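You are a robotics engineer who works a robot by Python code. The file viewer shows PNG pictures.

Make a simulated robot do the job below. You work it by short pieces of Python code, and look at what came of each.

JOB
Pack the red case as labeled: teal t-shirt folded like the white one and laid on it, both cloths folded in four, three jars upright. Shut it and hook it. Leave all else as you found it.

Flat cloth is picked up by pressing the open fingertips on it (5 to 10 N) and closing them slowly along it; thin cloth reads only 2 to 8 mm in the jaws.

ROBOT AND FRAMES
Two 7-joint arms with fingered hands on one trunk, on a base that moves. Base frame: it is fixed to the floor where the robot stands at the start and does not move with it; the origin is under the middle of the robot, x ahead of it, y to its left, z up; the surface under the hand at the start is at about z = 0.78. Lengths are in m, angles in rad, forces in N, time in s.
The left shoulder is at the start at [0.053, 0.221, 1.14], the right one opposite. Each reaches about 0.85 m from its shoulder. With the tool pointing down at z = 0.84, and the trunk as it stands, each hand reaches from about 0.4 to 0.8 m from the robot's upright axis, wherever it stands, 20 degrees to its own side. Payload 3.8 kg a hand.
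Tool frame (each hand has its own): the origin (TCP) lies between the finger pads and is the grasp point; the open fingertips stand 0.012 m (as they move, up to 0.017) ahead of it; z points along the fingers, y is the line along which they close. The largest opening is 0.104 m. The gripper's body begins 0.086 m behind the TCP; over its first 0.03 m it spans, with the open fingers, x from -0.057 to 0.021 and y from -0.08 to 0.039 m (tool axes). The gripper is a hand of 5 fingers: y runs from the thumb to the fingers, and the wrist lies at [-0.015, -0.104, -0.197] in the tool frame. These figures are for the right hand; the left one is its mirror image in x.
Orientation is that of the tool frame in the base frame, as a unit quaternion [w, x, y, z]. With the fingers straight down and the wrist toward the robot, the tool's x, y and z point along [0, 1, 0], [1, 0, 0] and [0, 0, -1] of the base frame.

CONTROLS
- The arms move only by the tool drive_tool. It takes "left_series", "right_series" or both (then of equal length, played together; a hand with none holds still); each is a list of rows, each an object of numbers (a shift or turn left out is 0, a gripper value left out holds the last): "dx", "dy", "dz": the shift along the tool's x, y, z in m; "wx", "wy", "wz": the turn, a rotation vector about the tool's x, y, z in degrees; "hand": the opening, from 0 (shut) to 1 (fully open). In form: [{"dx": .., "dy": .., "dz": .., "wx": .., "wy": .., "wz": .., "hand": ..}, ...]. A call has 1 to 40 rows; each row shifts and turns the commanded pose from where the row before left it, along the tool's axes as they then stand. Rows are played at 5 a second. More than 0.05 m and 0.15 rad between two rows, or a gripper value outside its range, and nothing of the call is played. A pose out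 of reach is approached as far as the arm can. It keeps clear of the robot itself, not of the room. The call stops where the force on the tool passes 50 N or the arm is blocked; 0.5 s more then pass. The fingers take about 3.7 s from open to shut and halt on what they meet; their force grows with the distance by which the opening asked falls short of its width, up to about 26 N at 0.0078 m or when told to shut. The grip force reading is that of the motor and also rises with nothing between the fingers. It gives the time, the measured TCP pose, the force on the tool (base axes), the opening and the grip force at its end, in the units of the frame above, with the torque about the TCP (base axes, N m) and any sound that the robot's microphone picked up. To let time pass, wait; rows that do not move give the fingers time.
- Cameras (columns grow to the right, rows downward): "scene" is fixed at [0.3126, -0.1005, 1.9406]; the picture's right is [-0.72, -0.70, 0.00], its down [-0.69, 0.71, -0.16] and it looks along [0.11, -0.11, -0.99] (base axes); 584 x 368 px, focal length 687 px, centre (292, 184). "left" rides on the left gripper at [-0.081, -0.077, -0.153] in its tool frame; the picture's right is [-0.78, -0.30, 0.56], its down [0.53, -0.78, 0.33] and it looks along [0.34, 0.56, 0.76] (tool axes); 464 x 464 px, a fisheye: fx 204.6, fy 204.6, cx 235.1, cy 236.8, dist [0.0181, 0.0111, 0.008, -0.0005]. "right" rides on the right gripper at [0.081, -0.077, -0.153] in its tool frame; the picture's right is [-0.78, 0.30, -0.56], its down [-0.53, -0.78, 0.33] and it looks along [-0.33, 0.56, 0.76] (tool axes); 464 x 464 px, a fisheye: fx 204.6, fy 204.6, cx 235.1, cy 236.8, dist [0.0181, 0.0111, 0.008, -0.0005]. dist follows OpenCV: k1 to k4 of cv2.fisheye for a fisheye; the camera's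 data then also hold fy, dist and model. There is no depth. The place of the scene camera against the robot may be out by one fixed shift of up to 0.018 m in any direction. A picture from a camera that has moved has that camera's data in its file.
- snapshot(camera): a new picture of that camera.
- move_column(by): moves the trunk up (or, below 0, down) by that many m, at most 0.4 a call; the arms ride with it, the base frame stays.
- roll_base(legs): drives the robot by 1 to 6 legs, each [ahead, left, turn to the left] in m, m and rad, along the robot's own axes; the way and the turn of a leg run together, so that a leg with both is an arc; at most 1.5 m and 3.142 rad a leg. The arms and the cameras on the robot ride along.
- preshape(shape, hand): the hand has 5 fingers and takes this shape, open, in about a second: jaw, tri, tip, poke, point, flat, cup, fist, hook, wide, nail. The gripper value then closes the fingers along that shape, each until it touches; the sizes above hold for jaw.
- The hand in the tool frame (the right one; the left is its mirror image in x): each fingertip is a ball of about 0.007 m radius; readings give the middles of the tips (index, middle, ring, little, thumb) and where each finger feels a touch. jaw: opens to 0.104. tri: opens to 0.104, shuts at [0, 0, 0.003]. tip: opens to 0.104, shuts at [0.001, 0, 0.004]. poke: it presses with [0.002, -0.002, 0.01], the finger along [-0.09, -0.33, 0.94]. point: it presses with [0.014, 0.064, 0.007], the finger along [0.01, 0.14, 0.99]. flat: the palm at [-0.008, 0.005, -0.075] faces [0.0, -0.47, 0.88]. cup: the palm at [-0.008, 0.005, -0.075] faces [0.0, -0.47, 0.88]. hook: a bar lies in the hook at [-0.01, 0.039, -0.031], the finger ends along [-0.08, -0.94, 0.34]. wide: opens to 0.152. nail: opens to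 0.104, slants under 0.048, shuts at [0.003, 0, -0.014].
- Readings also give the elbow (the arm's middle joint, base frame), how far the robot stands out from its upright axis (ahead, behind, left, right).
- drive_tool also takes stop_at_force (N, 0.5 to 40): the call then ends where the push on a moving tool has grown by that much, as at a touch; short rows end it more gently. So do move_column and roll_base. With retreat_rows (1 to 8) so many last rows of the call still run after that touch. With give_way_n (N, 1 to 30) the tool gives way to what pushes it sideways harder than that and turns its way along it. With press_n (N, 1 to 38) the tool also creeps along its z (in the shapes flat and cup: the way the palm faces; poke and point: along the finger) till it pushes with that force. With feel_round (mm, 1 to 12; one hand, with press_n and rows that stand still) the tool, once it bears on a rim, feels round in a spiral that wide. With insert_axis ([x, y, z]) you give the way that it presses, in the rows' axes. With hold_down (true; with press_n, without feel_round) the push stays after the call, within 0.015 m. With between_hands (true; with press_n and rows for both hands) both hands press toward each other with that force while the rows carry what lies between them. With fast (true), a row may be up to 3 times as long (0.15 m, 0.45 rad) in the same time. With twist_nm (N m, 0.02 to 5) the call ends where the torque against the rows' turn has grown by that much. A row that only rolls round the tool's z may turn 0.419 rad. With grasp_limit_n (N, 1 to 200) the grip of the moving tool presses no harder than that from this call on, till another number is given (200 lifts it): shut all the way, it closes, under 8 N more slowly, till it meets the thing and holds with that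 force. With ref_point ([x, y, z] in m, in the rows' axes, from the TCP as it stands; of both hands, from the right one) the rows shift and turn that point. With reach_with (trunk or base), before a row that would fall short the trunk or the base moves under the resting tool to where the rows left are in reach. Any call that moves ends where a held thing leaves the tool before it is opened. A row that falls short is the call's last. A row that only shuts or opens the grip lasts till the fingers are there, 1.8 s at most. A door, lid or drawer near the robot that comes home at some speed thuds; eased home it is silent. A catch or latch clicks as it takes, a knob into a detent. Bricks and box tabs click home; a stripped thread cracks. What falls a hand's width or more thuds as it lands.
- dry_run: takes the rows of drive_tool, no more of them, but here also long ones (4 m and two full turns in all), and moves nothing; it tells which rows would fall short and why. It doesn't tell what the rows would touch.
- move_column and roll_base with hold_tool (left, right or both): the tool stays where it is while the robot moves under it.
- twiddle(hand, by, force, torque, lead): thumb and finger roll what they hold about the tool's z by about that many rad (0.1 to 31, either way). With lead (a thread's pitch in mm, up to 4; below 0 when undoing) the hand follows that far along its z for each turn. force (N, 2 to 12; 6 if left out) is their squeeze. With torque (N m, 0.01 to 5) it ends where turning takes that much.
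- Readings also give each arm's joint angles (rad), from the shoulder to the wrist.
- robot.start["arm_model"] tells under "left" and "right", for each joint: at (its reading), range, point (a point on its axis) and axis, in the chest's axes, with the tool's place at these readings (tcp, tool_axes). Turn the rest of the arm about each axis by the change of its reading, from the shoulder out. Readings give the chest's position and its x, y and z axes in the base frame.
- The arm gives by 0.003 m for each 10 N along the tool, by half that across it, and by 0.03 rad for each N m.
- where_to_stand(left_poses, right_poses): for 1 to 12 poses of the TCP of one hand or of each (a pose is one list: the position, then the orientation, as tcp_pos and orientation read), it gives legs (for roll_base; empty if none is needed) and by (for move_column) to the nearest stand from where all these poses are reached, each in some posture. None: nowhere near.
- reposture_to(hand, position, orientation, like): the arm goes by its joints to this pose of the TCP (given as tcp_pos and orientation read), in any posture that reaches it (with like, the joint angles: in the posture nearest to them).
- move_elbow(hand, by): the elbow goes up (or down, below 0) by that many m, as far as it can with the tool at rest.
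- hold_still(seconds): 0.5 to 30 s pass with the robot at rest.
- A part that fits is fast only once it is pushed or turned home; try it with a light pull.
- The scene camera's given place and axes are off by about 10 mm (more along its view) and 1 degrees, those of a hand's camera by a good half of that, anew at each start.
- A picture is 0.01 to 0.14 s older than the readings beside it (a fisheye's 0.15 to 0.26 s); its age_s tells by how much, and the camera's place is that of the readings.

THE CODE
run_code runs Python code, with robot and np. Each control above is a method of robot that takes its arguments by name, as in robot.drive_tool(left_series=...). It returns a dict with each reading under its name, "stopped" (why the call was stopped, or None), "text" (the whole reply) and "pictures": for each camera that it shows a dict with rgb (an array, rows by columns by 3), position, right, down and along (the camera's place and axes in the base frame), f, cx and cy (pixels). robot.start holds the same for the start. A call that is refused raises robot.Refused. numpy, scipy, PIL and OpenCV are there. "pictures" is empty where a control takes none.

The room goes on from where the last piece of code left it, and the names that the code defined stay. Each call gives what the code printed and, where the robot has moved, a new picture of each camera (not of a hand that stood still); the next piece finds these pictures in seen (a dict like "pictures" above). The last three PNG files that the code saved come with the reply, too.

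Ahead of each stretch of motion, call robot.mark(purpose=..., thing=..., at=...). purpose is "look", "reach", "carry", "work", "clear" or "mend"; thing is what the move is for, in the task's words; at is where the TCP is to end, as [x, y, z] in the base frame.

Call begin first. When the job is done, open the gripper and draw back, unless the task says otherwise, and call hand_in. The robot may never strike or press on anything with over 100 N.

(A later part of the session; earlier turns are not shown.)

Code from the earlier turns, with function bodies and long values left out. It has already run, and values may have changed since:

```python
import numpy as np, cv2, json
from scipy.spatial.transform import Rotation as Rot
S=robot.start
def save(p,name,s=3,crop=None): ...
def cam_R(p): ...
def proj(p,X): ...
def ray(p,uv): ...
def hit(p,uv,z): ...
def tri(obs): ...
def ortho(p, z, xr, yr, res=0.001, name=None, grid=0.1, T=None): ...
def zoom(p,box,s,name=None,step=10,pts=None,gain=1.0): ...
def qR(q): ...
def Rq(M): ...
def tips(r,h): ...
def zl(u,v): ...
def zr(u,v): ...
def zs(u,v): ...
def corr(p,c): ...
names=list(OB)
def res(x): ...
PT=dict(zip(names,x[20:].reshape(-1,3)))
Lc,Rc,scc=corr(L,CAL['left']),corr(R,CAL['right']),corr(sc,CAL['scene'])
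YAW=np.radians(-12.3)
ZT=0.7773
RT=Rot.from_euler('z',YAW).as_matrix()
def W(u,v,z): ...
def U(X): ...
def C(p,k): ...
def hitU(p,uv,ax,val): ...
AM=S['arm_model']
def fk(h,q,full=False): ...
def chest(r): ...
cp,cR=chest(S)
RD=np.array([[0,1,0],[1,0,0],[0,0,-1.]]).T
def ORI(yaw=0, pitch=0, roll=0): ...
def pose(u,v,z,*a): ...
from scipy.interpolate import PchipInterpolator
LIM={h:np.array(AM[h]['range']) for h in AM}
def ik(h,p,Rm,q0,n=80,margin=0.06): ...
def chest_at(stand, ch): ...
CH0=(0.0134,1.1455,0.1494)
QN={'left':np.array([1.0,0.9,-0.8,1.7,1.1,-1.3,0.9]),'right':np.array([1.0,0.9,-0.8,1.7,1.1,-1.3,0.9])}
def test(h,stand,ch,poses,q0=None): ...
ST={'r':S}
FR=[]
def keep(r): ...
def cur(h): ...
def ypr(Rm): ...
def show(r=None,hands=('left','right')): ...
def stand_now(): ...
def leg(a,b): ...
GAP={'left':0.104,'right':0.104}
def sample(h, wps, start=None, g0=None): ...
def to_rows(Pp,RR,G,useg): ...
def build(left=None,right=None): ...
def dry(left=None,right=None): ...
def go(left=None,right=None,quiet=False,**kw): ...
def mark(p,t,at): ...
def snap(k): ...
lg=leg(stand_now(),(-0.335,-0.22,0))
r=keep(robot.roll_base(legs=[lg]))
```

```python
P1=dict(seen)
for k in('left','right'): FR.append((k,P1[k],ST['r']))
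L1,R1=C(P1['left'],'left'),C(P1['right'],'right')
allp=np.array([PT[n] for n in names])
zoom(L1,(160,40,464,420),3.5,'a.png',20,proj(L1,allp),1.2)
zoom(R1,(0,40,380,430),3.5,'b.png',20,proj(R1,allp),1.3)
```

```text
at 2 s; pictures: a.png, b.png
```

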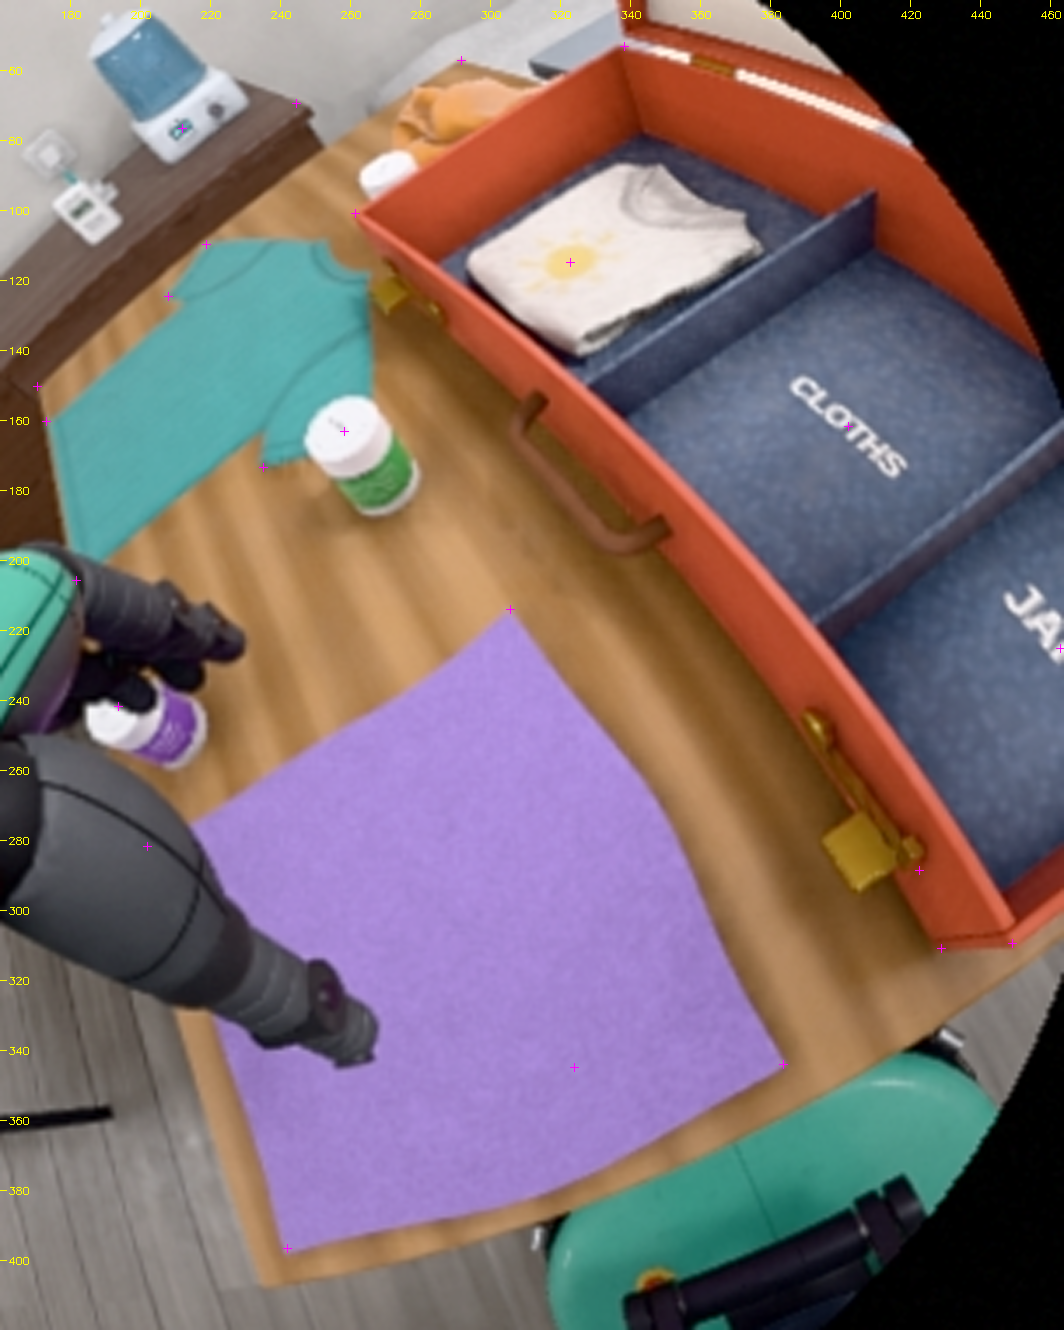

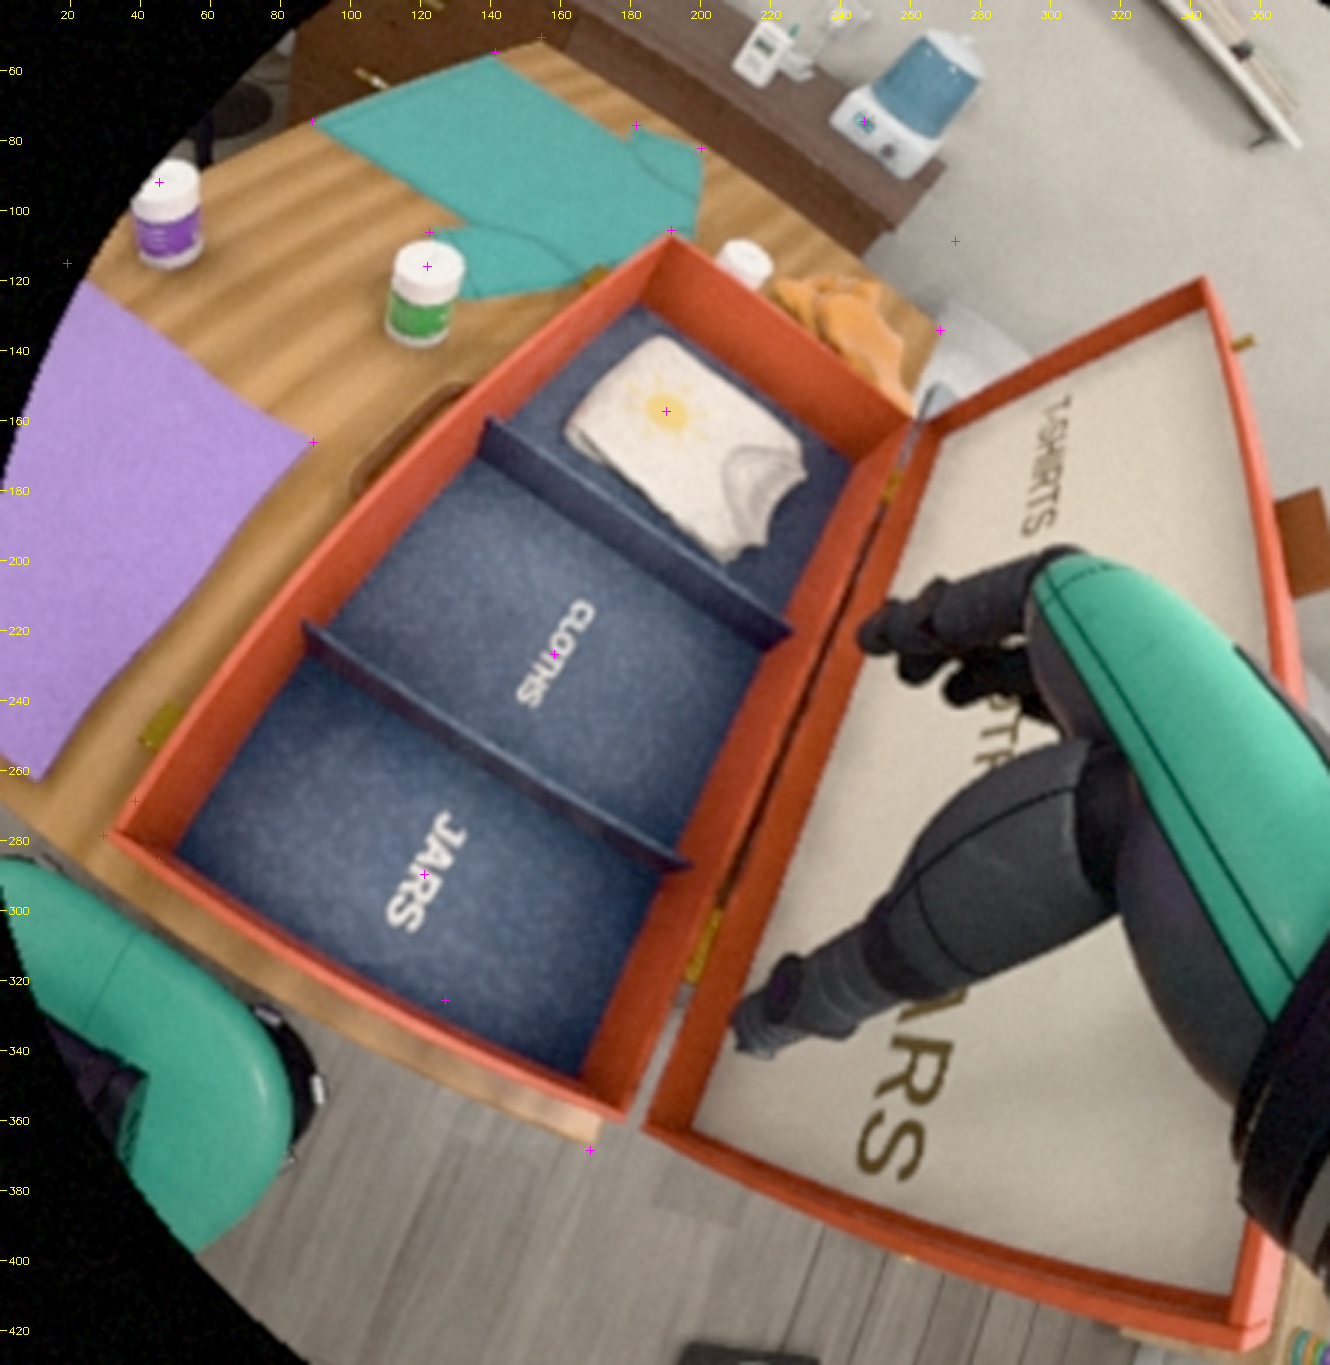

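```python
gj=np.array([0.4115,-0.2625]); pj=np.array([0.339,-0.063])
lw=[(11,(pj[0],pj[1],0.885),(-35,0,0),0.08)]
rw=[(7,(0.34,-0.35,0.96),None),(14,(gj[0]-0.003,gj[1],0.885),(8,4,0),0.08)]
rw[0]=(7,(0.32,-0.38,0.97),(4,2,0))
dry(lw,rw)
mark('reach','green and purple jars',(gj[0],gj[1],0.822))
r=go(lw,rw)
def chk(h,pts,box=(130,130,340,400),s=4,name=None,gain=1.2,p=None):
    p=p or C(ST['r']['pictures'][h],h)
    return zoom(p,box,s,name,20,proj(p,np.array([W(*q) for q in pts])) if len(pts) else None,gain)
def circ(c,rad,z,n=12): return [(c[0]+rad*np.cos(a),c[1]+rad*np.sin(a),z) for a in np.linspace(0,2*np.pi,n,endpoint=False)]
chk('left',circ(pj,0.024,0.839)+circ(pj,0.024,ZT),name='a.png');chk('right',circ(gj,0.024,0.839)+circ(gj,0.024,ZT),name='b.png')
```

```text
TOO FAST right_series 0.0535 0.85
right hand would fall short: row 9, 10, 11, 12, 13, 14 (row 9: joint 1, 2 at its end (1 is at the shoulder); short by 0.027 m and 0.017 rad; another posture of the arm reaches the last pose; with reach_with the robot looks for a place from which the rows are in reach)
left fingertips at the last pose, as now bent (base frame): [[0.897, 0.014, 0.883], [0.911, 0.025, 0.882], [0.924, 0.036, 0.886], [0.933, 0.048, 0.905], [0.822, 0.105, 0.884]]
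right fingertips at the last pose, as now bent (base frame): [[0.946, -0.147, 0.887], [0.946, -0.164, 0.886], [0.944, -0.181, 0.89], [0.94, -0.196, 0.908], [0.829, -0.144, 0.88]]
TOO FAST right_series 0.0535 0.85
Traceback (most recent call last):
  File "code11", line 8, in <module>
    r=go(lw,rw)
  File "code9", line 64, in go
    b=build(left,right); r=keep(robot.drive_tool(**b,**kw))
                                ~~~~~~~~~~~~~~~~^^^^^^^^^^
Refused: row 4 steps farther than a row can; nothing moved
at 2 s; pictures: scene
```

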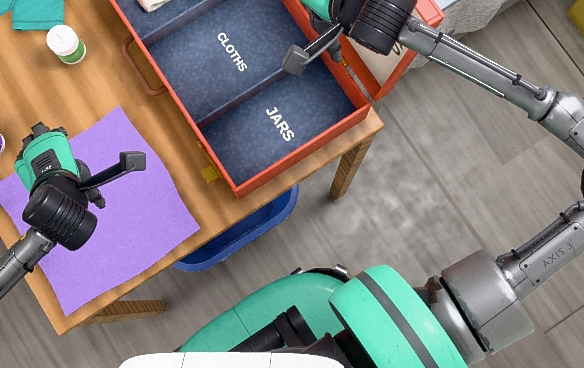

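```python
def ik_now(h,ps,q0=None):
    c,Rc_=chest(ST['r']); o=ps[3] if np.shape(ps[3])==(3,3) else ORI(*ps[3:])
    return ik(h,Rc_.T@(W(*ps[:3])-c),Rc_.T@o,QN[h] if q0 is None else q0)
def jpath(h,q1,n=8,q0=None):
    c,Rc_=chest(ST['r']); q0=np.array(ST['r'][h+'_joint angles']) if q0 is None else q0
    for s in np.linspace(0,1,n+1):
        p,Rm,pts,_=fk(h,q0+(q1-q0)*s,True); print('%.2f'%s,U(c+Rc_@p).round(3),ypr(Rc_@Rm).round(0),'wrist',U(c+Rc_@pts[5]).round(2),'elb',U(c+Rc_@pts[3]).round(2))
q1,e=ik_now('right',(gj[0]-0.003,gj[1],0.90,8,4,0)); print(q1,e); jpath('right',q1)
for rw in ([(8,(0.2,-0.42,0.93),(4,2,0)),(18,(gj[0]-0.003,gj[1],0.885),(8,4,0),0.08)],[(8,(0.15,-0.35,0.93),(4,2,0)),(18,(gj[0]-0.003,gj[1],0.885),(8,4,0),0.08)],[(9,(0.33,-0.45,0.93),(4,2,0)),(18,(gj[0]-0.003,gj[1],0.885),(8,4,0),0.08)]):
    dry(None,rw)
```

```text
[ 1.4309  0.1172 -1.0741  0.7935  0.7139 -1.0332  0.5101] 0.00018352499216897218
0.00 [ 0.138 -0.581  1.04 ] [-0.  0.  1.] wrist [ 0.03 -0.6   1.24] elb [-0.27 -0.73  1.21]
0.12 [ 0.18  -0.616  1.024] [-7.  4.  9.] wrist [ 0.06 -0.65  1.21] elb [-0.25 -0.73  1.15]
0.25 [ 0.221 -0.628  0.99 ] [-11.   4.  15.] wrist [ 0.09 -0.67  1.17] elb [-0.22 -0.73  1.1 ]
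0.38 [ 0.265 -0.61   0.948] [-13.   2.  20.] wrist [ 0.14 -0.66  1.12] elb [-0.18 -0.71  1.05]
0.50 [ 0.308 -0.564  0.909] [-12.   0.  21.] wrist [ 0.19 -0.63  1.09] elb [-0.13 -0.67  1.03]
0.62 [ 0.346 -0.497  0.882] [-8. -1. 20.] wrist [ 0.23 -0.56  1.06] elb [-0.09 -0.63  1.02]
0.75 [ 0.376 -0.417  0.87 ] [-4. -1. 16.] wrist [ 0.27 -0.48  1.06] elb [-0.05 -0.57  1.02]
0.88 [ 0.396 -0.337  0.876] [ 2.  1. 10.] wrist [ 0.29 -0.39  1.07] elb [-0.01 -0.51  1.04]
1.00 [ 0.408 -0.263  0.9  ] [8. 4. 0.] wrist [ 0.29 -0.29  1.09] elb [ 0.   -0.45  1.07]
right hand would fall short: row 13, 14, 15, 16, 17, 18 (row 13: joint 1, 2 at its end (1 is at the shoulder); short by 0.016 m and 0.0 rad; another posture of the arm reaches the last pose; with reach_with the robot looks for a place from which the rows are in reach)
right fingertips at the last pose, as now bent (base frame): [[0.946, -0.147, 0.887], [0.945, -0.164, 0.886], [0.944, -0.181, 0.89], [0.94, -0.196, 0.908], [0.829, -0.144, 0.879]]
right hand would fall short: row 13, 14, 15, 16, 17, 18 (row 13: joint 1, 2 at its end (1 is at the shoulder); short by 0.019 m and 0.0 rad; another posture of the arm reaches the last pose; with reach_with the robot looks for a place from which the rows are in reach)
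right fingertips at the last pose, as now bent (base frame): [[0.946, -0.147, 0.887], [0.945, -0.164, 0.886], [0.944, -0.181, 0.89], [0.939, -0.195, 0.908], [0.829, -0.144, 0.88]]
right hand would fall short: row 12, 13, 14, 15, 16, 17, 18 (row 12: joint 1, 2 at its end (1 is at the shoulder); short by 0.019 m and 0.0 rad; another posture of the arm reaches the last pose; with reach_with the robot looks for a place from which the rows are in reach)
right fingertips at the last pose, as now bent (base frame): [[0.946, -0.147, 0.886], [0.946, -0.164, 0.885], [0.944, -0.181, 0.889], [0.94, -0.196, 0.908], [0.829, -0.144, 0.879]]
at 2 s; pictures: scene
```

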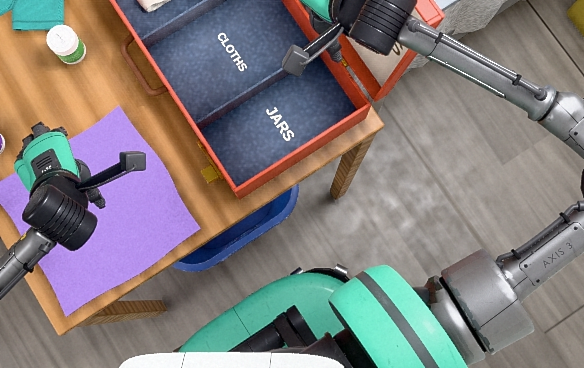

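```python
lw=[(11,(pj[0],pj[1],0.885),(-35,0,0),0.08)]
rw=[(11,(0.25,-0.42,0.97),(4,2,0),0.08)]
mark('reach','green and purple jars',(gj[0],gj[1],0.822))
r=go(lw,rw)
def chk(h,pts,box=(130,130,340,400),s=4,name=None,gain=1.2,p=None):
    p=p or C(ST['r']['pictures'][h],h)
    return zoom(p,box,s,name,20,proj(p,np.array([W(*q) for q in pts])) if len(pts) else None,gain)
def circ(c,rad,z,n=12): return [(c[0]+rad*np.cos(a),c[1]+rad*np.sin(a),z) for a in np.linspace(0,2*np.pi,n,endpoint=False)]
chk('left',circ(pj,0.024,0.839)+circ(pj,0.024,ZT),name='a.png');chk('right',circ(gj,0.024,0.839)+circ(gj,0.024,ZT),box=(80,80,290,260),name='b.png')
q1,e=ik_now('right',(gj[0]-0.003,gj[1],0.90,8,4,0)); print(q1,e); jpath('right',q1)
dry(None,[(10,(gj[0]-0.003,gj[1],0.885),(8,4,0),0.08)])
```

```text
left [ 0.3381 -0.0632  0.8852] [-35.1   0.1  -0. ] F [-0.2 -0.  -0.1] gap 0.082 gf 0.1 q [ 1.37  0.61 -1.15  1.2   1.3  -1.01 -0.12]
right [ 0.2493 -0.4198  0.9706] [3.9 2.  0.1] F [-0.6 -0.   0.1] gap 0.079 gf 0.1 q [-0.66  2.36  0.7   1.85  1.38 -0.73  1.07]
Traceback (most recent call last):
  File "code13", line 10, in <module>
    chk('left',circ(pj,0.024,0.839)+circ(pj,0.024,ZT),name='a.png');chk('right',circ(gj,0.024,0.839)+circ(gj,0.024,ZT),box=(80,80,290,260),name='b.png')
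    ~~~^^^^^^^^^^^^^^^^^^^^^^^^^^^^^^^^^^^^^^^^^^^^^^^^^^^^^^^^^^^^
  File "code13", line 7, in chk
    p=p or C(ST['r']['pictures'][h],h)
             ~~~~~~~~~~~~~~~~~~~^^^
KeyError: 'left'
at 5 s; pictures: scene, right, left
```

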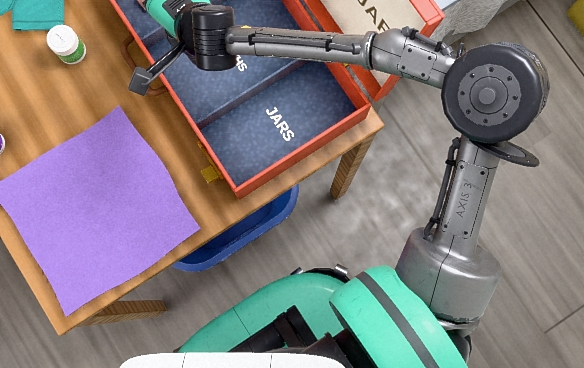

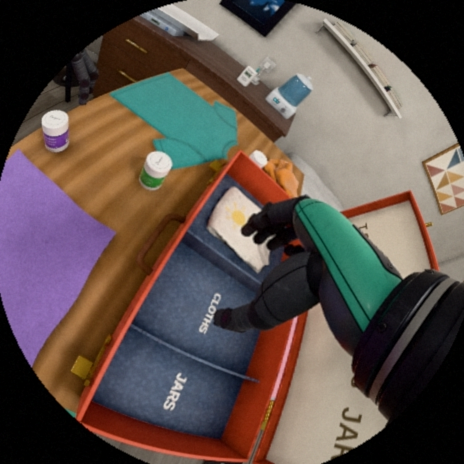

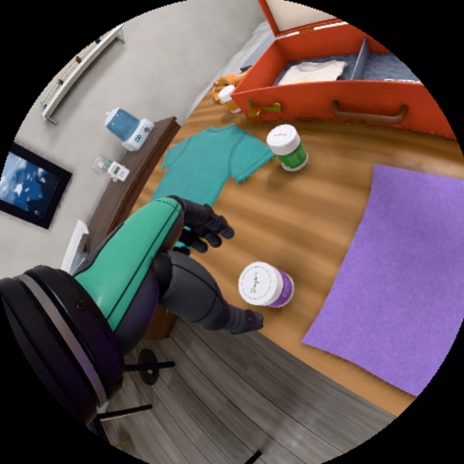

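```python
def fresh():
    for k in seen:
        if not any(p is seen[k] for _,p,_ in FR[-6:]): FR.append((k,seen[k],ST['r']))
        LAST[k]=seen[k]
LAST={}
def chk(h,pts=(),box=(130,130,340,400),s=4,name=None,gain=1.2,p=None):
    p=p or C(LAST[h],h)
    return zoom(p,box,s,name,20,proj(p,np.array([W(*q) for q in pts])) if len(pts) else None,gain)
fresh()
chk('left',circ(pj,0.024,0.839)+circ(pj,0.024,ZT),name='a.png');chk('right',circ(gj,0.024,0.839)+circ(gj,0.024,ZT)+circ(pj,0.024,0.839),box=(20,80,230,260),name='b.png')
for o in[(30,4,0),(45,4,0),(60,4,0),(45,10,0)]:
    print(o,robot.dry_run(**build(None,[(10,(gj[0],gj[1],0.885),o),(14,(gj[0],gj[1],0.822),o)]))['text'].split('\n')[0])
```

```text
(30, 4, 0) right hand would fall short: row 6, 7, 8, 9, 10, 11, 12, 13 (row 6: joint 1, 2 at its end (1 is at the shoulder); short by 0.027 m and 0.052 rad; another posture of the arm reaches the last pose; with reach_with the robot looks for a place from which the rows are in reach)
(45, 4, 0) right hand would fall short: row 6, 7, 8, 9, 10, 11, 12, 13 (row 6: joint 1, 2 at its end (1 is at the shoulder); short by 0.025 m and 0.07 rad; the last pose is in reach with the trunk moved by -0.15 m; with reach_with the robot looks for a place from which the rows are in reach)
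(60, 4, 0) right hand would fall short: row 6, 7, 8, 9, 10, 11, 12, 13 (row 6: joint 1, 2 at its end (1 is at the shoulder); short by 0.027 m and 0.105 rad; the last pose is in reach with the trunk moved by -0.2 m; with reach_with the robot looks for a place from which the rows are in reach)
(45, 10, 0) right hand would fall short: row 6, 7, 8, 9, 10, 11, 12, 13 (row 6: joint 1, 2 at its end (1 is at the shoulder); short by 0.016 m and 0.052 rad; the last pose is in reach with the trunk moved by -0.1 m; with reach_with the robot looks for a place from which the rows are in reach)
at 5 s; pictures: scene, a.png, b.png
```

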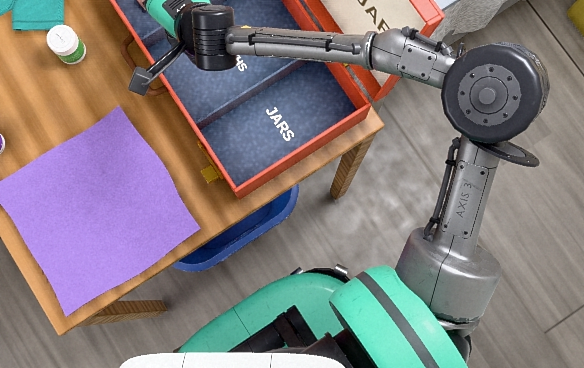

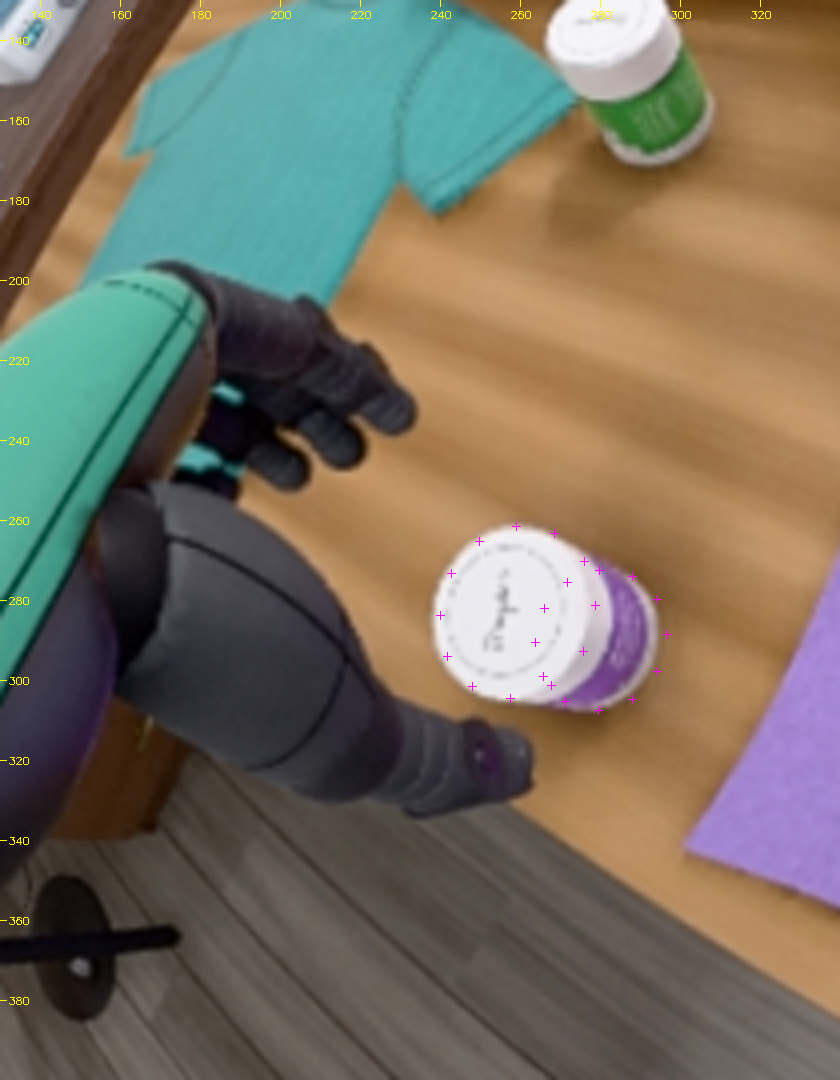

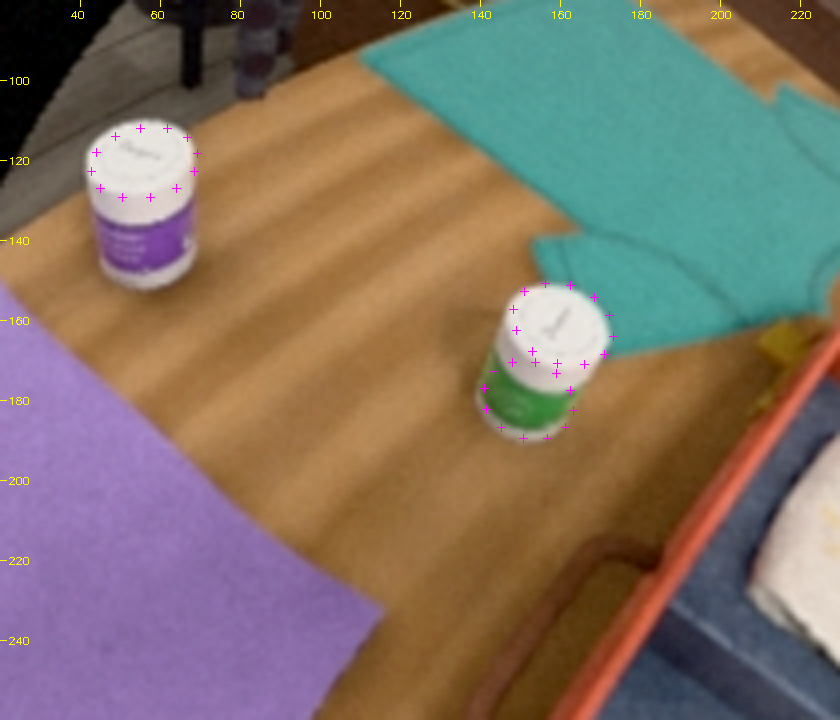

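```python
def follow(h,wps,q0=None,start=None):
    c,Rc_=chest(ST['r']); q=np.array(ST['r'][h+'_joint angles']) if q0 is None else q0; Pp,RR,_,_=sample(h,wps,start); out=[]
    for p,Rm in zip(Pp,RR):
        q,e=ik(h,Rc_.T@(p-c),Rc_.T@Rm,q,n=19,margin=0.02); out.append((q,e))
    return out
q1,e=ik_now('right',(gj[0],gj[1],0.93,8,4,0))
for tgt in[(0.03,-0.42,0.98,20,0,0),(0.05,-0.36,1.0,30,0,0)]:
    wp=[(10,tgt[:3],tgt[3:])]
    q=follow('right',wp)[-1]; print(tgt,q); jpath('right',q1,q0=q[0])
    print(robot.dry_run(**build(None,wp))['text'].split('\n')[0])
print('direct'); jpath('right',q1)
```

```text
(0.03, -0.42, 0.98, 20, 0, 0) (array([-0.1296,  1.5085,  0.4554,  2.4933,  1.2783, -1.2117,  0.7272]), np.float64(0.05961165305756685))
0.00 [ 0.062 -0.455  0.984] [13. -0.  1.] wrist [-0.03 -0.5   1.18] elb [-0.26 -0.73  1.13]
0.12 [ 0.125 -0.507  0.985] [ 2.  4. 10.] wrist [ 0.01 -0.56  1.17] elb [-0.26 -0.73  1.08]
0.25 [ 0.178 -0.539  0.964] [-7.  4. 19.] wrist [ 0.05 -0.6   1.14] elb [-0.24 -0.71  1.03]
0.38 [ 0.228 -0.536  0.93 ] [-10.   2.  25.] wrist [ 0.1  -0.61  1.1 ] elb [-0.2  -0.68  0.99]
0.50 [ 0.276 -0.499  0.897] [-10.  -1.  28.] wrist [ 0.16 -0.59  1.07] elb [-0.15 -0.65  0.97]
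0.62 [ 0.32  -0.435  0.876] [-6. -3. 27.] wrist [ 0.21 -0.53  1.05] elb [-0.1  -0.6   0.98]
0.75 [ 0.356 -0.364  0.873] [-1. -2. 22.] wrist [ 0.26 -0.45  1.05] elb [-0.05 -0.55  1.  ]
0.88 [ 0.384 -0.303  0.889] [ 4. -0. 13.] wrist [ 0.29 -0.37  1.08] elb [-0.01 -0.5   1.04]
1.00 [ 0.411 -0.263  0.93 ] [8. 4. 0.] wrist [ 0.3  -0.29  1.12] elb [ 0.01 -0.45  1.08]
right hand would fall short: row 8, 9, 10 (row 8: joint 4 at its end (1 is at the shoulder); short by 0.009 m and 0.017 rad; the last pose is in reach with the trunk moved by 0.1 m; with reach_with the robot looks for a place from which the rows are in reach)
(0.05, -0.36, 1.0, 30, 0, 0) (array([-0.2976,  1.9818,  0.6545,  2.4933,  1.4801, -0.8695,  0.7889]), np.float64(0.0013208775746258036))
0.00 [ 0.051 -0.36   1.   ] [30.  0.  0.] wrist [-0.03 -0.43  1.2 ] elb [-0.2  -0.7   1.25]
0.12 [ 0.143 -0.461  1.046] [11. 11.  5.] wrist [ 0.01 -0.52  1.22] elb [-0.24 -0.73  1.2 ]
0.25 [ 0.196 -0.559  1.049] [-5. 14. 14.] wrist [ 0.04 -0.61  1.2 ] elb [-0.25 -0.73  1.13]
0.38 [ 0.236 -0.614  1.007] [-16.  12.  23.] wrist [ 0.08 -0.66  1.16] elb [-0.23 -0.72  1.06]
0.50 [ 0.28  -0.605  0.945] [-19.   7.  29.] wrist [ 0.13 -0.67  1.1 ] elb [-0.19 -0.69  1.01]
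0.62 [ 0.327 -0.537  0.894] [-16.   2.  29.] wrist [ 0.19 -0.61  1.06] elb [-0.13 -0.65  0.99]
0.75 [ 0.367 -0.437  0.874] [-8. -0. 25.] wrist [ 0.25 -0.52  1.05] elb [-0.07 -0.59  1.  ]
0.88 [ 0.394 -0.338  0.885] [ 0.  1. 15.] wrist [ 0.29 -0.41  1.07] elb [-0.02 -0.52  1.03]
1.00 [ 0.411 -0.263  0.93 ] [8. 4. 0.] wrist [ 0.3  -0.29  1.12] elb [ 0.01 -0.45  1.08]
every row is in reach
direct
0.00 [ 0.249 -0.419  0.971] [4. 2. 0.] wrist [ 0.14 -0.44  1.16] elb [-0.1  -0.63  1.28]
0.12 [ 0.276 -0.622  1.039] [-16.  12.   1.] wrist [ 0.13 -0.6   1.21] elb [-0.18 -0.69  1.26]
0.25 [ 0.239 -0.779  1.035] [-34.  13.   7.] wrist [ 0.1  -0.73  1.2 ] elb [-0.23 -0.73  1.2 ]
0.38 [ 0.204 -0.85   0.957] [-44.   8.  13.] wrist [ 0.07 -0.8   1.13] elb [-0.25 -0.73  1.12]
0.50 [ 0.215 -0.823  0.856] [-45.  -1.  18.] wrist [ 0.09 -0.8   1.04] elb [-0.23 -0.72  1.05]
0.62 [ 0.271 -0.714  0.787] [-37.  -8.  21.] wrist [ 0.16 -0.73  0.98] elb [-0.17 -0.67  1.  ]
0.75 [ 0.339 -0.56   0.78 ] [-24.  -9.  21.] wrist [ 0.24 -0.61  0.97] elb [-0.09 -0.61  0.99]
0.88 [ 0.39  -0.4    0.835] [-8. -4. 14.] wrist [ 0.29 -0.45  1.03] elb [-0.03 -0.53  1.02]
1.00 [ 0.411 -0.263  0.93 ] [8. 4. 0.] wrist [ 0.3  -0.29  1.12] elb [ 0.01 -0.45  1.08]
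at 5 s; pictures: scene
```

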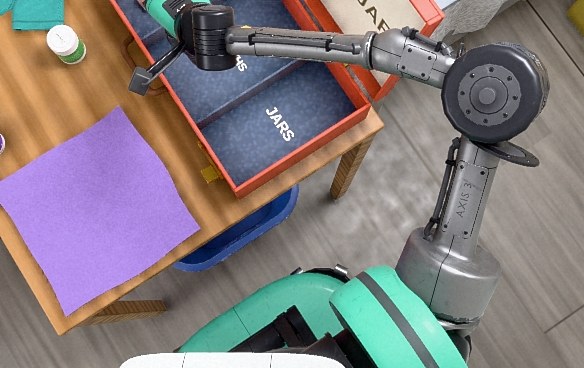

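```python
pj=np.array([0.339,-0.0615])
mark('reach','purple jar',(pj[0],pj[1],0.822))
xl=RT.T@ORI(-35)[:,0]
pg=np.r_[pj,0.822]-0.003*xl
r=go([(5,pg,(-35,0,0),0.072),(11,pg,None,0.035)],[(11,(0.07,-0.47,0.985),(10,0,0))],grasp_limit_n=12)
print(r['text'])
```

```text
left [ 0.3368 -0.0633  0.8221] [-35.1   0.1  -0. ] F [ 0.2 -0.2 -0.6] gap 0.0414 gf 11.8 q [ 1.27  0.58 -1.16  1.14  1.27 -0.91 -0.16]
right [ 0.0696 -0.4709  0.9852] [ 9.9 -0.   0. ] F [0.  0.  0.1] gap 0.0804 gf 0.1 q [-0.09  1.49  0.43  2.48  1.24 -1.26  0.74]
  | left_touch: [[-0.004, 0.0234, 0.0033], [0.0092, 0.0239, 0.0048], -, -, [0.0011, -0.0228, 0.0036]]
clock: 7.7
left_tcp_pos: [0.861, 0.061, 0.8221]
left_orientation: [0.001, 0.932, 0.363, 0.0]
left_ft_force: [0.2, -0.2, -0.6]
left_moment: [-0.01, 0.0, 0.0]
left_finger_gap: 0.0414
left_finger_force: 11.8
left_shape: jaw
left_fingertips: [[-0.0056, 0.0284, 0.0041], [0.0106, 0.0288, 0.0036], [0.027, 0.0232, -0.0002], [0.0436, 0.0265, -0.012], [-0.001, -0.0286, 0.0034]]
left_touch: [[-0.004, 0.0234, 0.0033], [0.0092, 0.0239, 0.0048], -, -, [0.0011, -0.0228, 0.0036]]
left_joint angles: [1.271, 0.583, -1.159, 1.141, 1.267, -0.908, -0.162]
left_elbow: [0.5329, 0.338, 1.0379]
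right_tcp_pos: [0.5131, -0.2803, 0.9852]
right_orientation: [0.0, 0.722, 0.692, 0.0]
right_ft_force: [0.0, 0.0, 0.1]
right_moment: [0.0, 0.01, 0.01]
right_finger_gap: 0.0804
right_finger_force: 0.1
right_shape: jaw
right_fingertips: [[0.0057, 0.0471, 0.0044], [-0.0109, 0.0467, 0.0042], [-0.0273, 0.0484, -0.0003], [-0.0423, 0.0459, -0.0127], [0.0002, -0.0487, 0.0028]]
right_joint angles: [-0.091, 1.487, 0.426, 2.475, 1.241, -1.258, 0.744]
right_elbow: [0.1368, -0.4678, 1.1221]
left joints allow a turn about the tool's z of: [0.698, -1.92]
right joints allow a turn about the tool's z of: [2.269, -3.665]
trunk travel left (down, up): [-0.218, 0.238]
robot x, y, heading: [0.1741, 0.0507, -0.213]
stands out: [0.74, 0.37, 0.44, 0.58]
chest position: [0.1851, 0.0465, 1.1454]
chest axes: [[0.9663, -0.2102, -0.1488], [0.2126, 0.9771, 0.0], [0.1454, -0.0316, 0.9889]]
at 8 s; pictures: scene, right, left
```

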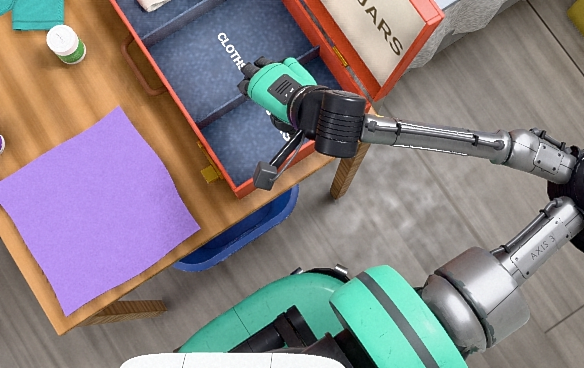

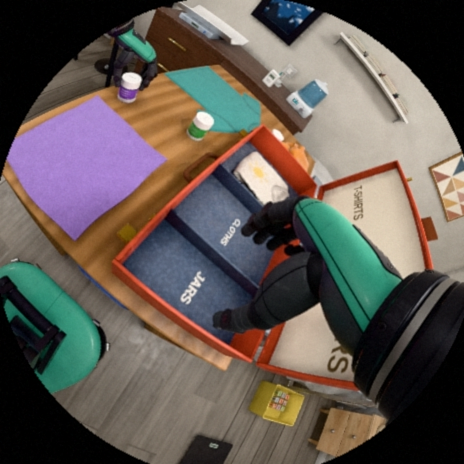

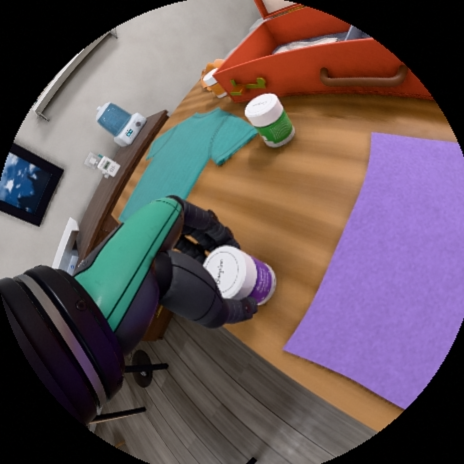

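```python
fresh()
for tg in[(0.41,-0.263,0.96,8,4,0),(0.33,-0.28,0.96,8,4,0)]:
    q1,e=ik_now('right',tg); print(q1,e); jpath('right',q1)
print(robot.dry_run(**build(None,[(14,(gj[0],gj[1],0.90),(8,4,0))]))['text'].split('\n')[0])
```

```text
[ 1.5255  0.1122 -1.0491  0.7921  0.7606 -1.1246  0.4788] 0.0001956604907867257
0.00 [ 0.069 -0.47   0.985] [10.  0.  0.] wrist [-0.03 -0.5   1.18] elb [-0.26 -0.73  1.12]
0.12 [ 0.128 -0.517  0.985] [-1.  3.  9.] wrist [ 0.01 -0.56  1.17] elb [-0.25 -0.73  1.07]
0.25 [ 0.179 -0.543  0.966] [-8.  3. 18.] wrist [ 0.06 -0.6   1.14] elb [-0.23 -0.71  1.03]
0.38 [ 0.228 -0.536  0.936] [-11.   1.  24.] wrist [ 0.11 -0.61  1.11] elb [-0.19 -0.68  0.99]
0.50 [ 0.277 -0.496  0.909] [-9. -2. 27.] wrist [ 0.16 -0.58  1.08] elb [-0.14 -0.65  0.98]
0.62 [ 0.321 -0.433  0.894] [-6. -3. 26.] wrist [ 0.22 -0.52  1.07] elb [-0.09 -0.6   0.98]
0.75 [ 0.357 -0.364  0.897] [-1. -2. 22.] wrist [ 0.26 -0.45  1.08] elb [-0.04 -0.55  1.01]
0.88 [ 0.385 -0.303  0.917] [ 4. -0. 13.] wrist [ 0.29 -0.37  1.11] elb [-0.01 -0.5   1.05]
1.00 [ 0.41  -0.263  0.96 ] [8. 4. 0.] wrist [ 0.3  -0.29  1.15] elb [ 0.01 -0.45  1.1 ]
[ 1.3821  0.3979 -1.0477  1.3963  0.72   -1.3237  0.7011] 7.641450621223882e-05
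0.00 [ 0.069 -0.47   0.985] [10.  0.  0.] wrist [-0.03 -0.5   1.18] elb [-0.26 -0.73  1.12]
0.12 [ 0.109 -0.5    0.982] [2. 2. 6.] wrist [-0.   -0.54  1.17] elb [-0.26 -0.73  1.08]
0.25 [ 0.145 -0.513  0.968] [-3.  2. 12.] wrist [ 0.03 -0.56  1.15] elb [-0.24 -0.72  1.04]
0.38 [ 0.181 -0.505  0.95 ] [-6.  1. 17.] wrist [ 0.07 -0.56  1.13] elb [-0.21 -0.7   1.01]
0.50 [ 0.217 -0.475  0.935] [-5. -0. 19.] wrist [ 0.11 -0.54  1.12] elb [-0.17 -0.67  1.  ]
0.62 [ 0.251 -0.43   0.926] [-3. -1. 19.] wrist [ 0.15 -0.5   1.11] elb [-0.13 -0.64  0.99]
0.75 [ 0.281 -0.377  0.927] [ 0. -1. 16.] wrist [ 0.18 -0.45  1.11] elb [-0.08 -0.61  1.  ]
0.88 [ 0.307 -0.324  0.938] [4. 1. 9.] wrist [ 0.2  -0.38  1.13] elb [-0.04 -0.57  1.03]
1.00 [ 0.33 -0.28  0.96] [8. 4. 0.] wrist [ 0.22 -0.31  1.15] elb [-0.01 -0.53  1.06]
every row is in reach
at 8 s; pictures: scene
```

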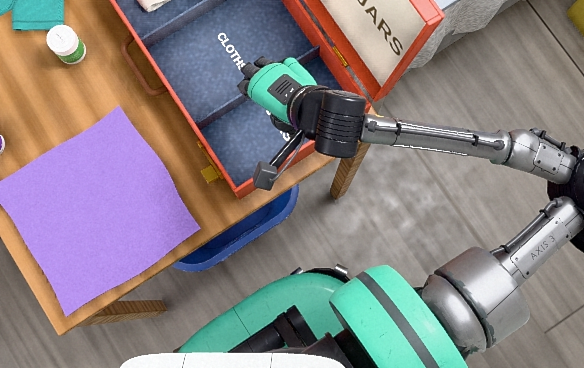

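```python
gj=np.array([0.411,-0.2615])
xr=RT.T@ORI(8)[:,0]
gg=np.r_[gj,0.822]+0.003*xr
rw=[(8,(0.30,-0.32,0.935),(8,3,0)),(14,gg+[0,0,0.055],(8,3,0),0.078),(19,gg,None,0.07)]
t=robot.dry_run(**build(None,rw))['text'].split('\n')[0]; print(t)
if 'every row' in t:
    mark('reach','green jar',gg)
    r=go(None,rw,grasp_limit_n=12)
    p=snap('right'); chk('right',circ(gj,0.025,0.840)+circ(gj,0.025,ZT),p=p,name='a.png')
```

```text
every row is in reach
right [ 0.4094 -0.2567  0.8203] [ 8.3  2.8 -0.2] F [-0.7  0.2  0.3] gap 0.0697 gf 0.0 q [ 1.31 -0.04 -0.87  0.55  0.52 -0.89  0.38]
  | left_touch: [[-0.0039, 0.023, 0.0045], [0.0105, 0.0231, 0.0038], -, -, [0.001, -0.0236, 0.0029]]
at 13 s; pictures: scene, right, a.png
```

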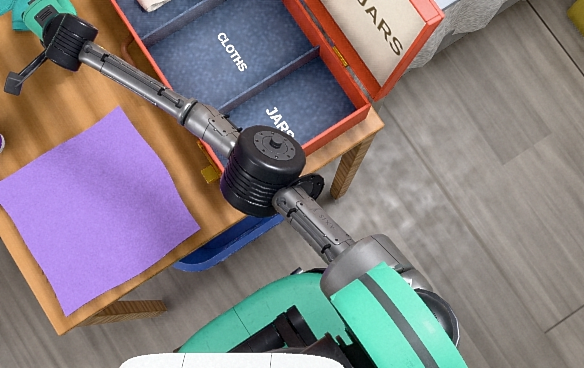

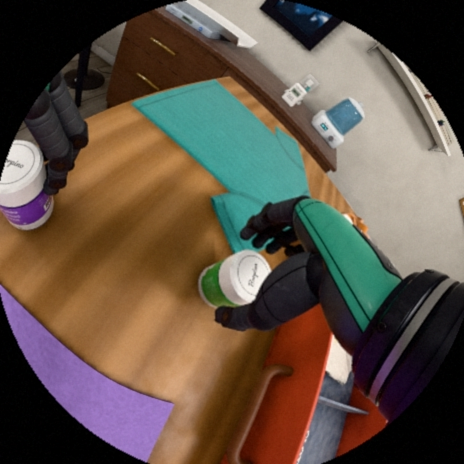

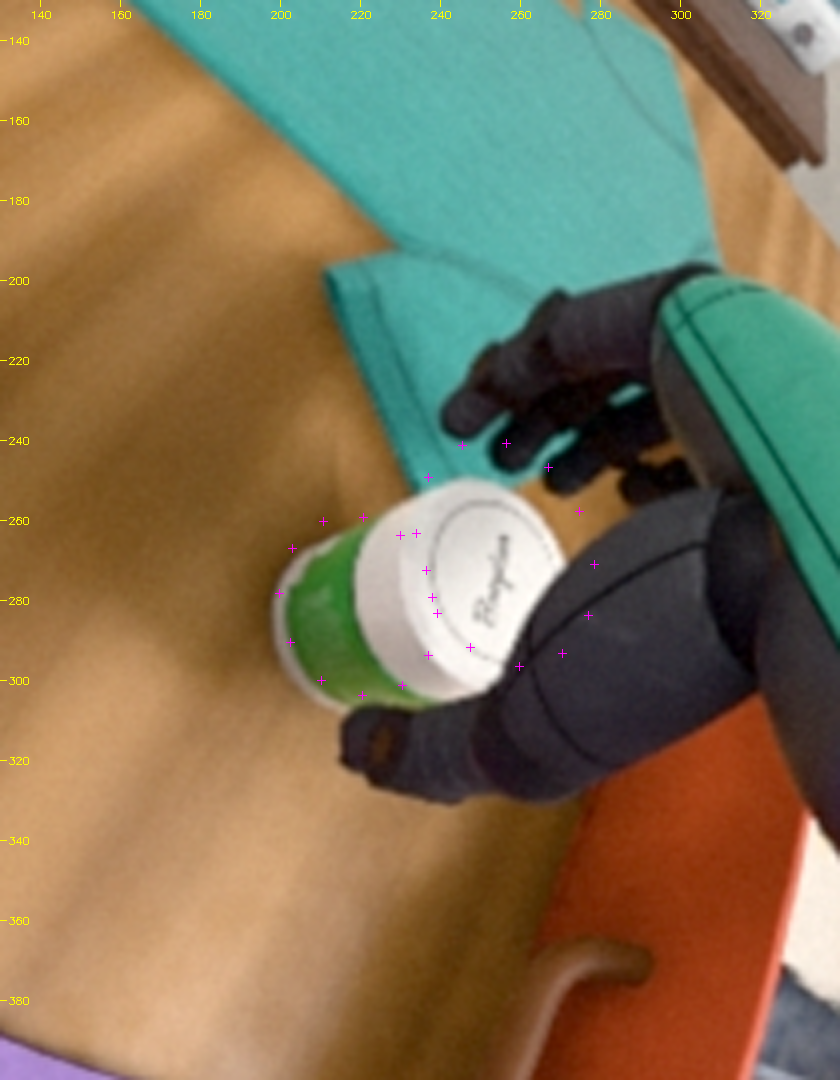

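```python
fresh()
g2=U(cur('right')[0])+[-0.004,0,0.001]
r=go(None,[(2,g2,None,0.056),(6,g2,None,0.035)],grasp_limit_n=12)
if r['right_finger_force']>6 and r['right_finger_gap']>0.036:
    s1=np.array([0.103,-0.548,0.838])
    rw=[(5,g2+[-0.01,0,0.085],None),(11,(0.22,-0.44,0.945),(3,3,0)),(16,s1+[0,0,0.085],(0,3,0)),(21,s1,None)]
    lw=[(6,None),(11,pg+[-0.01,0,0.07],None),(21,(0.2,-0.17,0.93),(-30,0,0))]
    t=robot.dry_run(**build(lw,rw))['text'].split('\n')[0]; print(t)
    if 'every row' in t:
        mark('carry','green jar',s1-[0,0,0.014])
        r=go(lw,rw)
```

```text
right [ 0.4051 -0.257   0.8212] [ 8.3  2.8 -0.2] F [0.  0.4 0.2] gap 0.0403 gf 11.6 q [ 1.29 -0.01 -0.87  0.61  0.5  -0.92  0.41]
  | left_touch: [[-0.0046, 0.0226, 0.0042], [0.0105, 0.0229, 0.0036], -, -, [0.0019, -0.0234, 0.0028]]
  | right_touch: [[0.0036, 0.0233, 0.0047], [-0.0112, 0.0249, 0.0038], -, -, [-0.0003, -0.0223, 0.0028]]
TOO FAST right_series 0.0557 1.18
every row is in reach
TOO FAST right_series 0.0557 1.18
Traceback (most recent call last):
  File "code19", line 12, in <module>
    r=go(lw,rw)
  File "code9", line 64, in go
    b=build(left,right); r=keep(robot.drive_tool(**b,**kw))
                                ~~~~~~~~~~~~~~~~^^^^^^^^^^
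Refused: row 8 steps farther than a row can; nothing moved
at 15 s; pictures: scene, right
```

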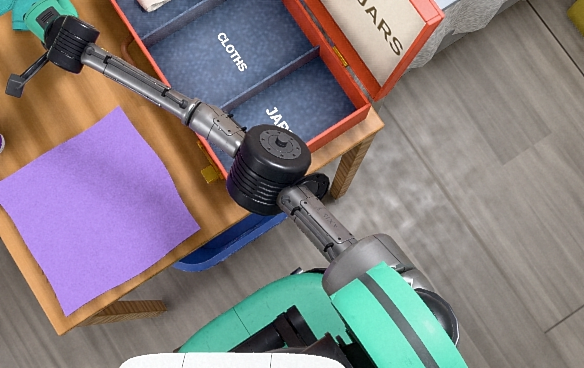

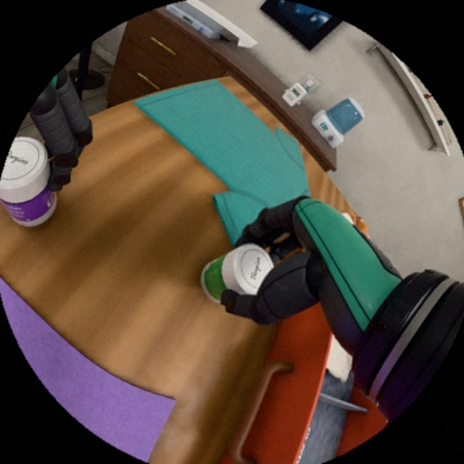

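```python
fresh()
def build(left=None,right=None):
    k=1.0
    while True:
        out={}
        for h,w in(('left',left),('right',right)):
            if w: out[h+'_series']=to_rows(*sample(h,[(int(round(x[0]*k)),)+tuple(x[1:]) for x in w]))
        ms=max(np.linalg.norm([r[a] for a in('dx','dy','dz')]) for v in out.values() for r in v); mw=max(np.linalg.norm([r[a] for a in('wx','wy','wz')]) for v in out.values() for r in v)
        if ms<0.0495 and mw<8.5: break
        k*=1.04
    n=max(len(v) for v in out.values())
    for v in out.values(): v+=[{'dx':0.0} for _ in range(n-len(v))]
    if k>1: print('stretched',round(k,2),'rows',n)
    return out
def ok(left=None,right=None):
    t=robot.dry_run(**build(left,right))['text']; t='\n'.join(l for l in t.split('\n') if 'fingertips' not in l)
    if 'every row' not in t: print(t)
    return 'every row' in t
if ok(lw,rw):
    mark('carry','green jar',s1-[0,0,0.014])
    r=go(lw,rw)
    r=go(None,[(5,s1-[0,0,0.02],None)],stop_at_force=3)
```

```text
stretched 1.08 rows 23
stretched 1.08 rows 23
left [ 0.2007 -0.1713  0.9296] [-29.5  -0.2   0.2] F [-0.1  0.1 -1.3] gap 0.0406 gf 12.0 q [ 1.37  0.71 -1.21  1.89  0.99 -1.24  0.62]
right [ 0.1034 -0.5485  0.8381] [0.  2.9 0.2] F [-0.7  0.1 -0.7] gap 0.0398 gf 11.9 q [ 0.35  1.68 -0.63  2.28  0.71 -0.72  1.1 ]
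  | left_touch: [[-0.0041, 0.0227, 0.0038], [0.0089, 0.022, 0.004], -, -, [0.0016, -0.0228, 0.0032]]
  | right_touch: [[0.0039, 0.0237, 0.0038], [-0.0102, 0.0252, 0.0034], -, -, [0.0, -0.0219, 0.0031]]
STOPPED: stopped in row 3 (right hand): the force on the tool changed by as much as was asked; the commanded pose now lies on the row's line, as far along as the tool got
right [ 0.1031 -0.5479  0.8318] [0.  2.9 0.2] F [-0.2  0.2 -0.8] gap 0.0403 gf 11.9 q [ 0.35  1.67 -0.64  2.27  0.69 -0.72  1.11]
  | left_touch: [[-0.0046, 0.0231, 0.0033], [0.0089, 0.0228, 0.0045], -, -, [-0.0006, -0.0237, 0.0034]]
  | right_touch: [[0.0033, 0.0221, 0.0033], [-0.0103, 0.0246, 0.0044], -, -, [-0.0015, -0.0215, 0.0028]]
at 22 s; pictures: scene, right, left
```

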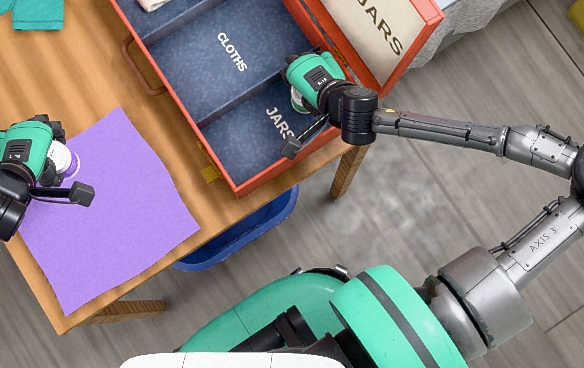

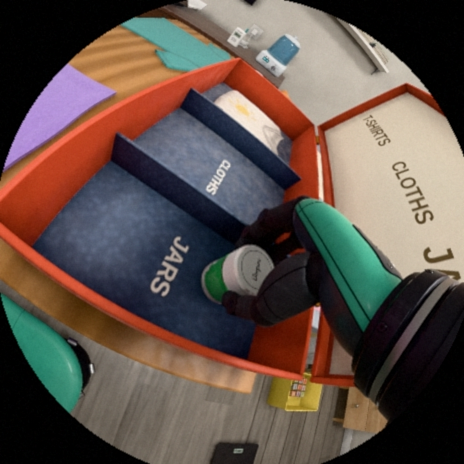

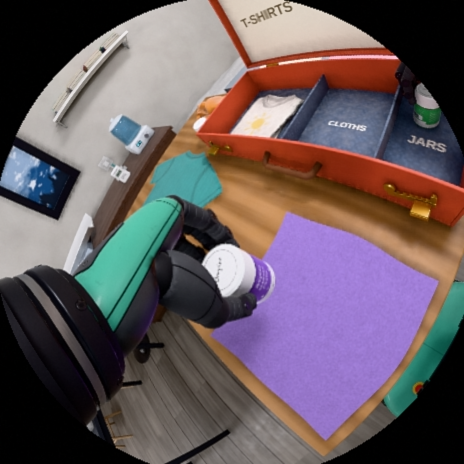

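```python
fresh()
p=U(cur('right')[0])
mark('clear','green jar',p+[0,0,0.08])
r=go(None,[(2,p-[0,0,0.003],None),(3,None,None,0.035),(7,None,None,0.066)])
s2=np.array([0.103,-0.430,0.84])
p=U(cur('right')[0])
rw=[(5,p+[0,0.003,0.08],None),(13,(0.27,-0.50,0.96),(10,0,0))]
lw=[(7,None),(16,s2+[0,0,0.085],(-32,0,0)),(21,s2,None)]
print(ok(lw,rw)); 
print([ (np.round(q,2),round(e,3)) for q,e in follow('right',rw)[::3]])
print(robot.dry_run(**build(None,rw+[(24,(0.25,-0.26,0.80),(20,0,0))]))['text'].split('\n')[0])
print(ST['r']['right_elbow'])
```

```text
right [ 0.1034 -0.5479  0.829 ] [0.  2.9 0.2] F [-0.5  0.1  0.6] gap 0.065 gf 0.1 q [ 0.34  1.66 -0.64  2.26  0.68 -0.72  1.11]
  | left_touch: [[-0.0031, 0.023, 0.0044], [0.0087, 0.0232, 0.0039], -, -, [0.0015, -0.0243, 0.0033]]
True
[(array([ 0.34,  1.66, -0.64,  2.26,  0.68, -0.72,  1.11]), np.float64(0.0)), (array([ 0.4 ,  1.76, -0.58,  2.32,  0.85, -0.74,  1.06]), np.float64(0.0)), (array([ 0.43,  1.8 , -0.47,  2.32,  1.04, -0.8 ,  0.96]), np.float64(0.0)), (array([ 0.67,  1.15, -0.37,  2.05,  0.98, -1.31,  0.52]), np.float64(0.0)), (array([ 0.98,  0.86, -0.53,  1.71,  0.93, -1.41,  0.3 ]), np.float64(0.0))]
every row is in reach
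[0.135, -0.4678, 1.1528]
at 25 s; pictures: scene, right
```

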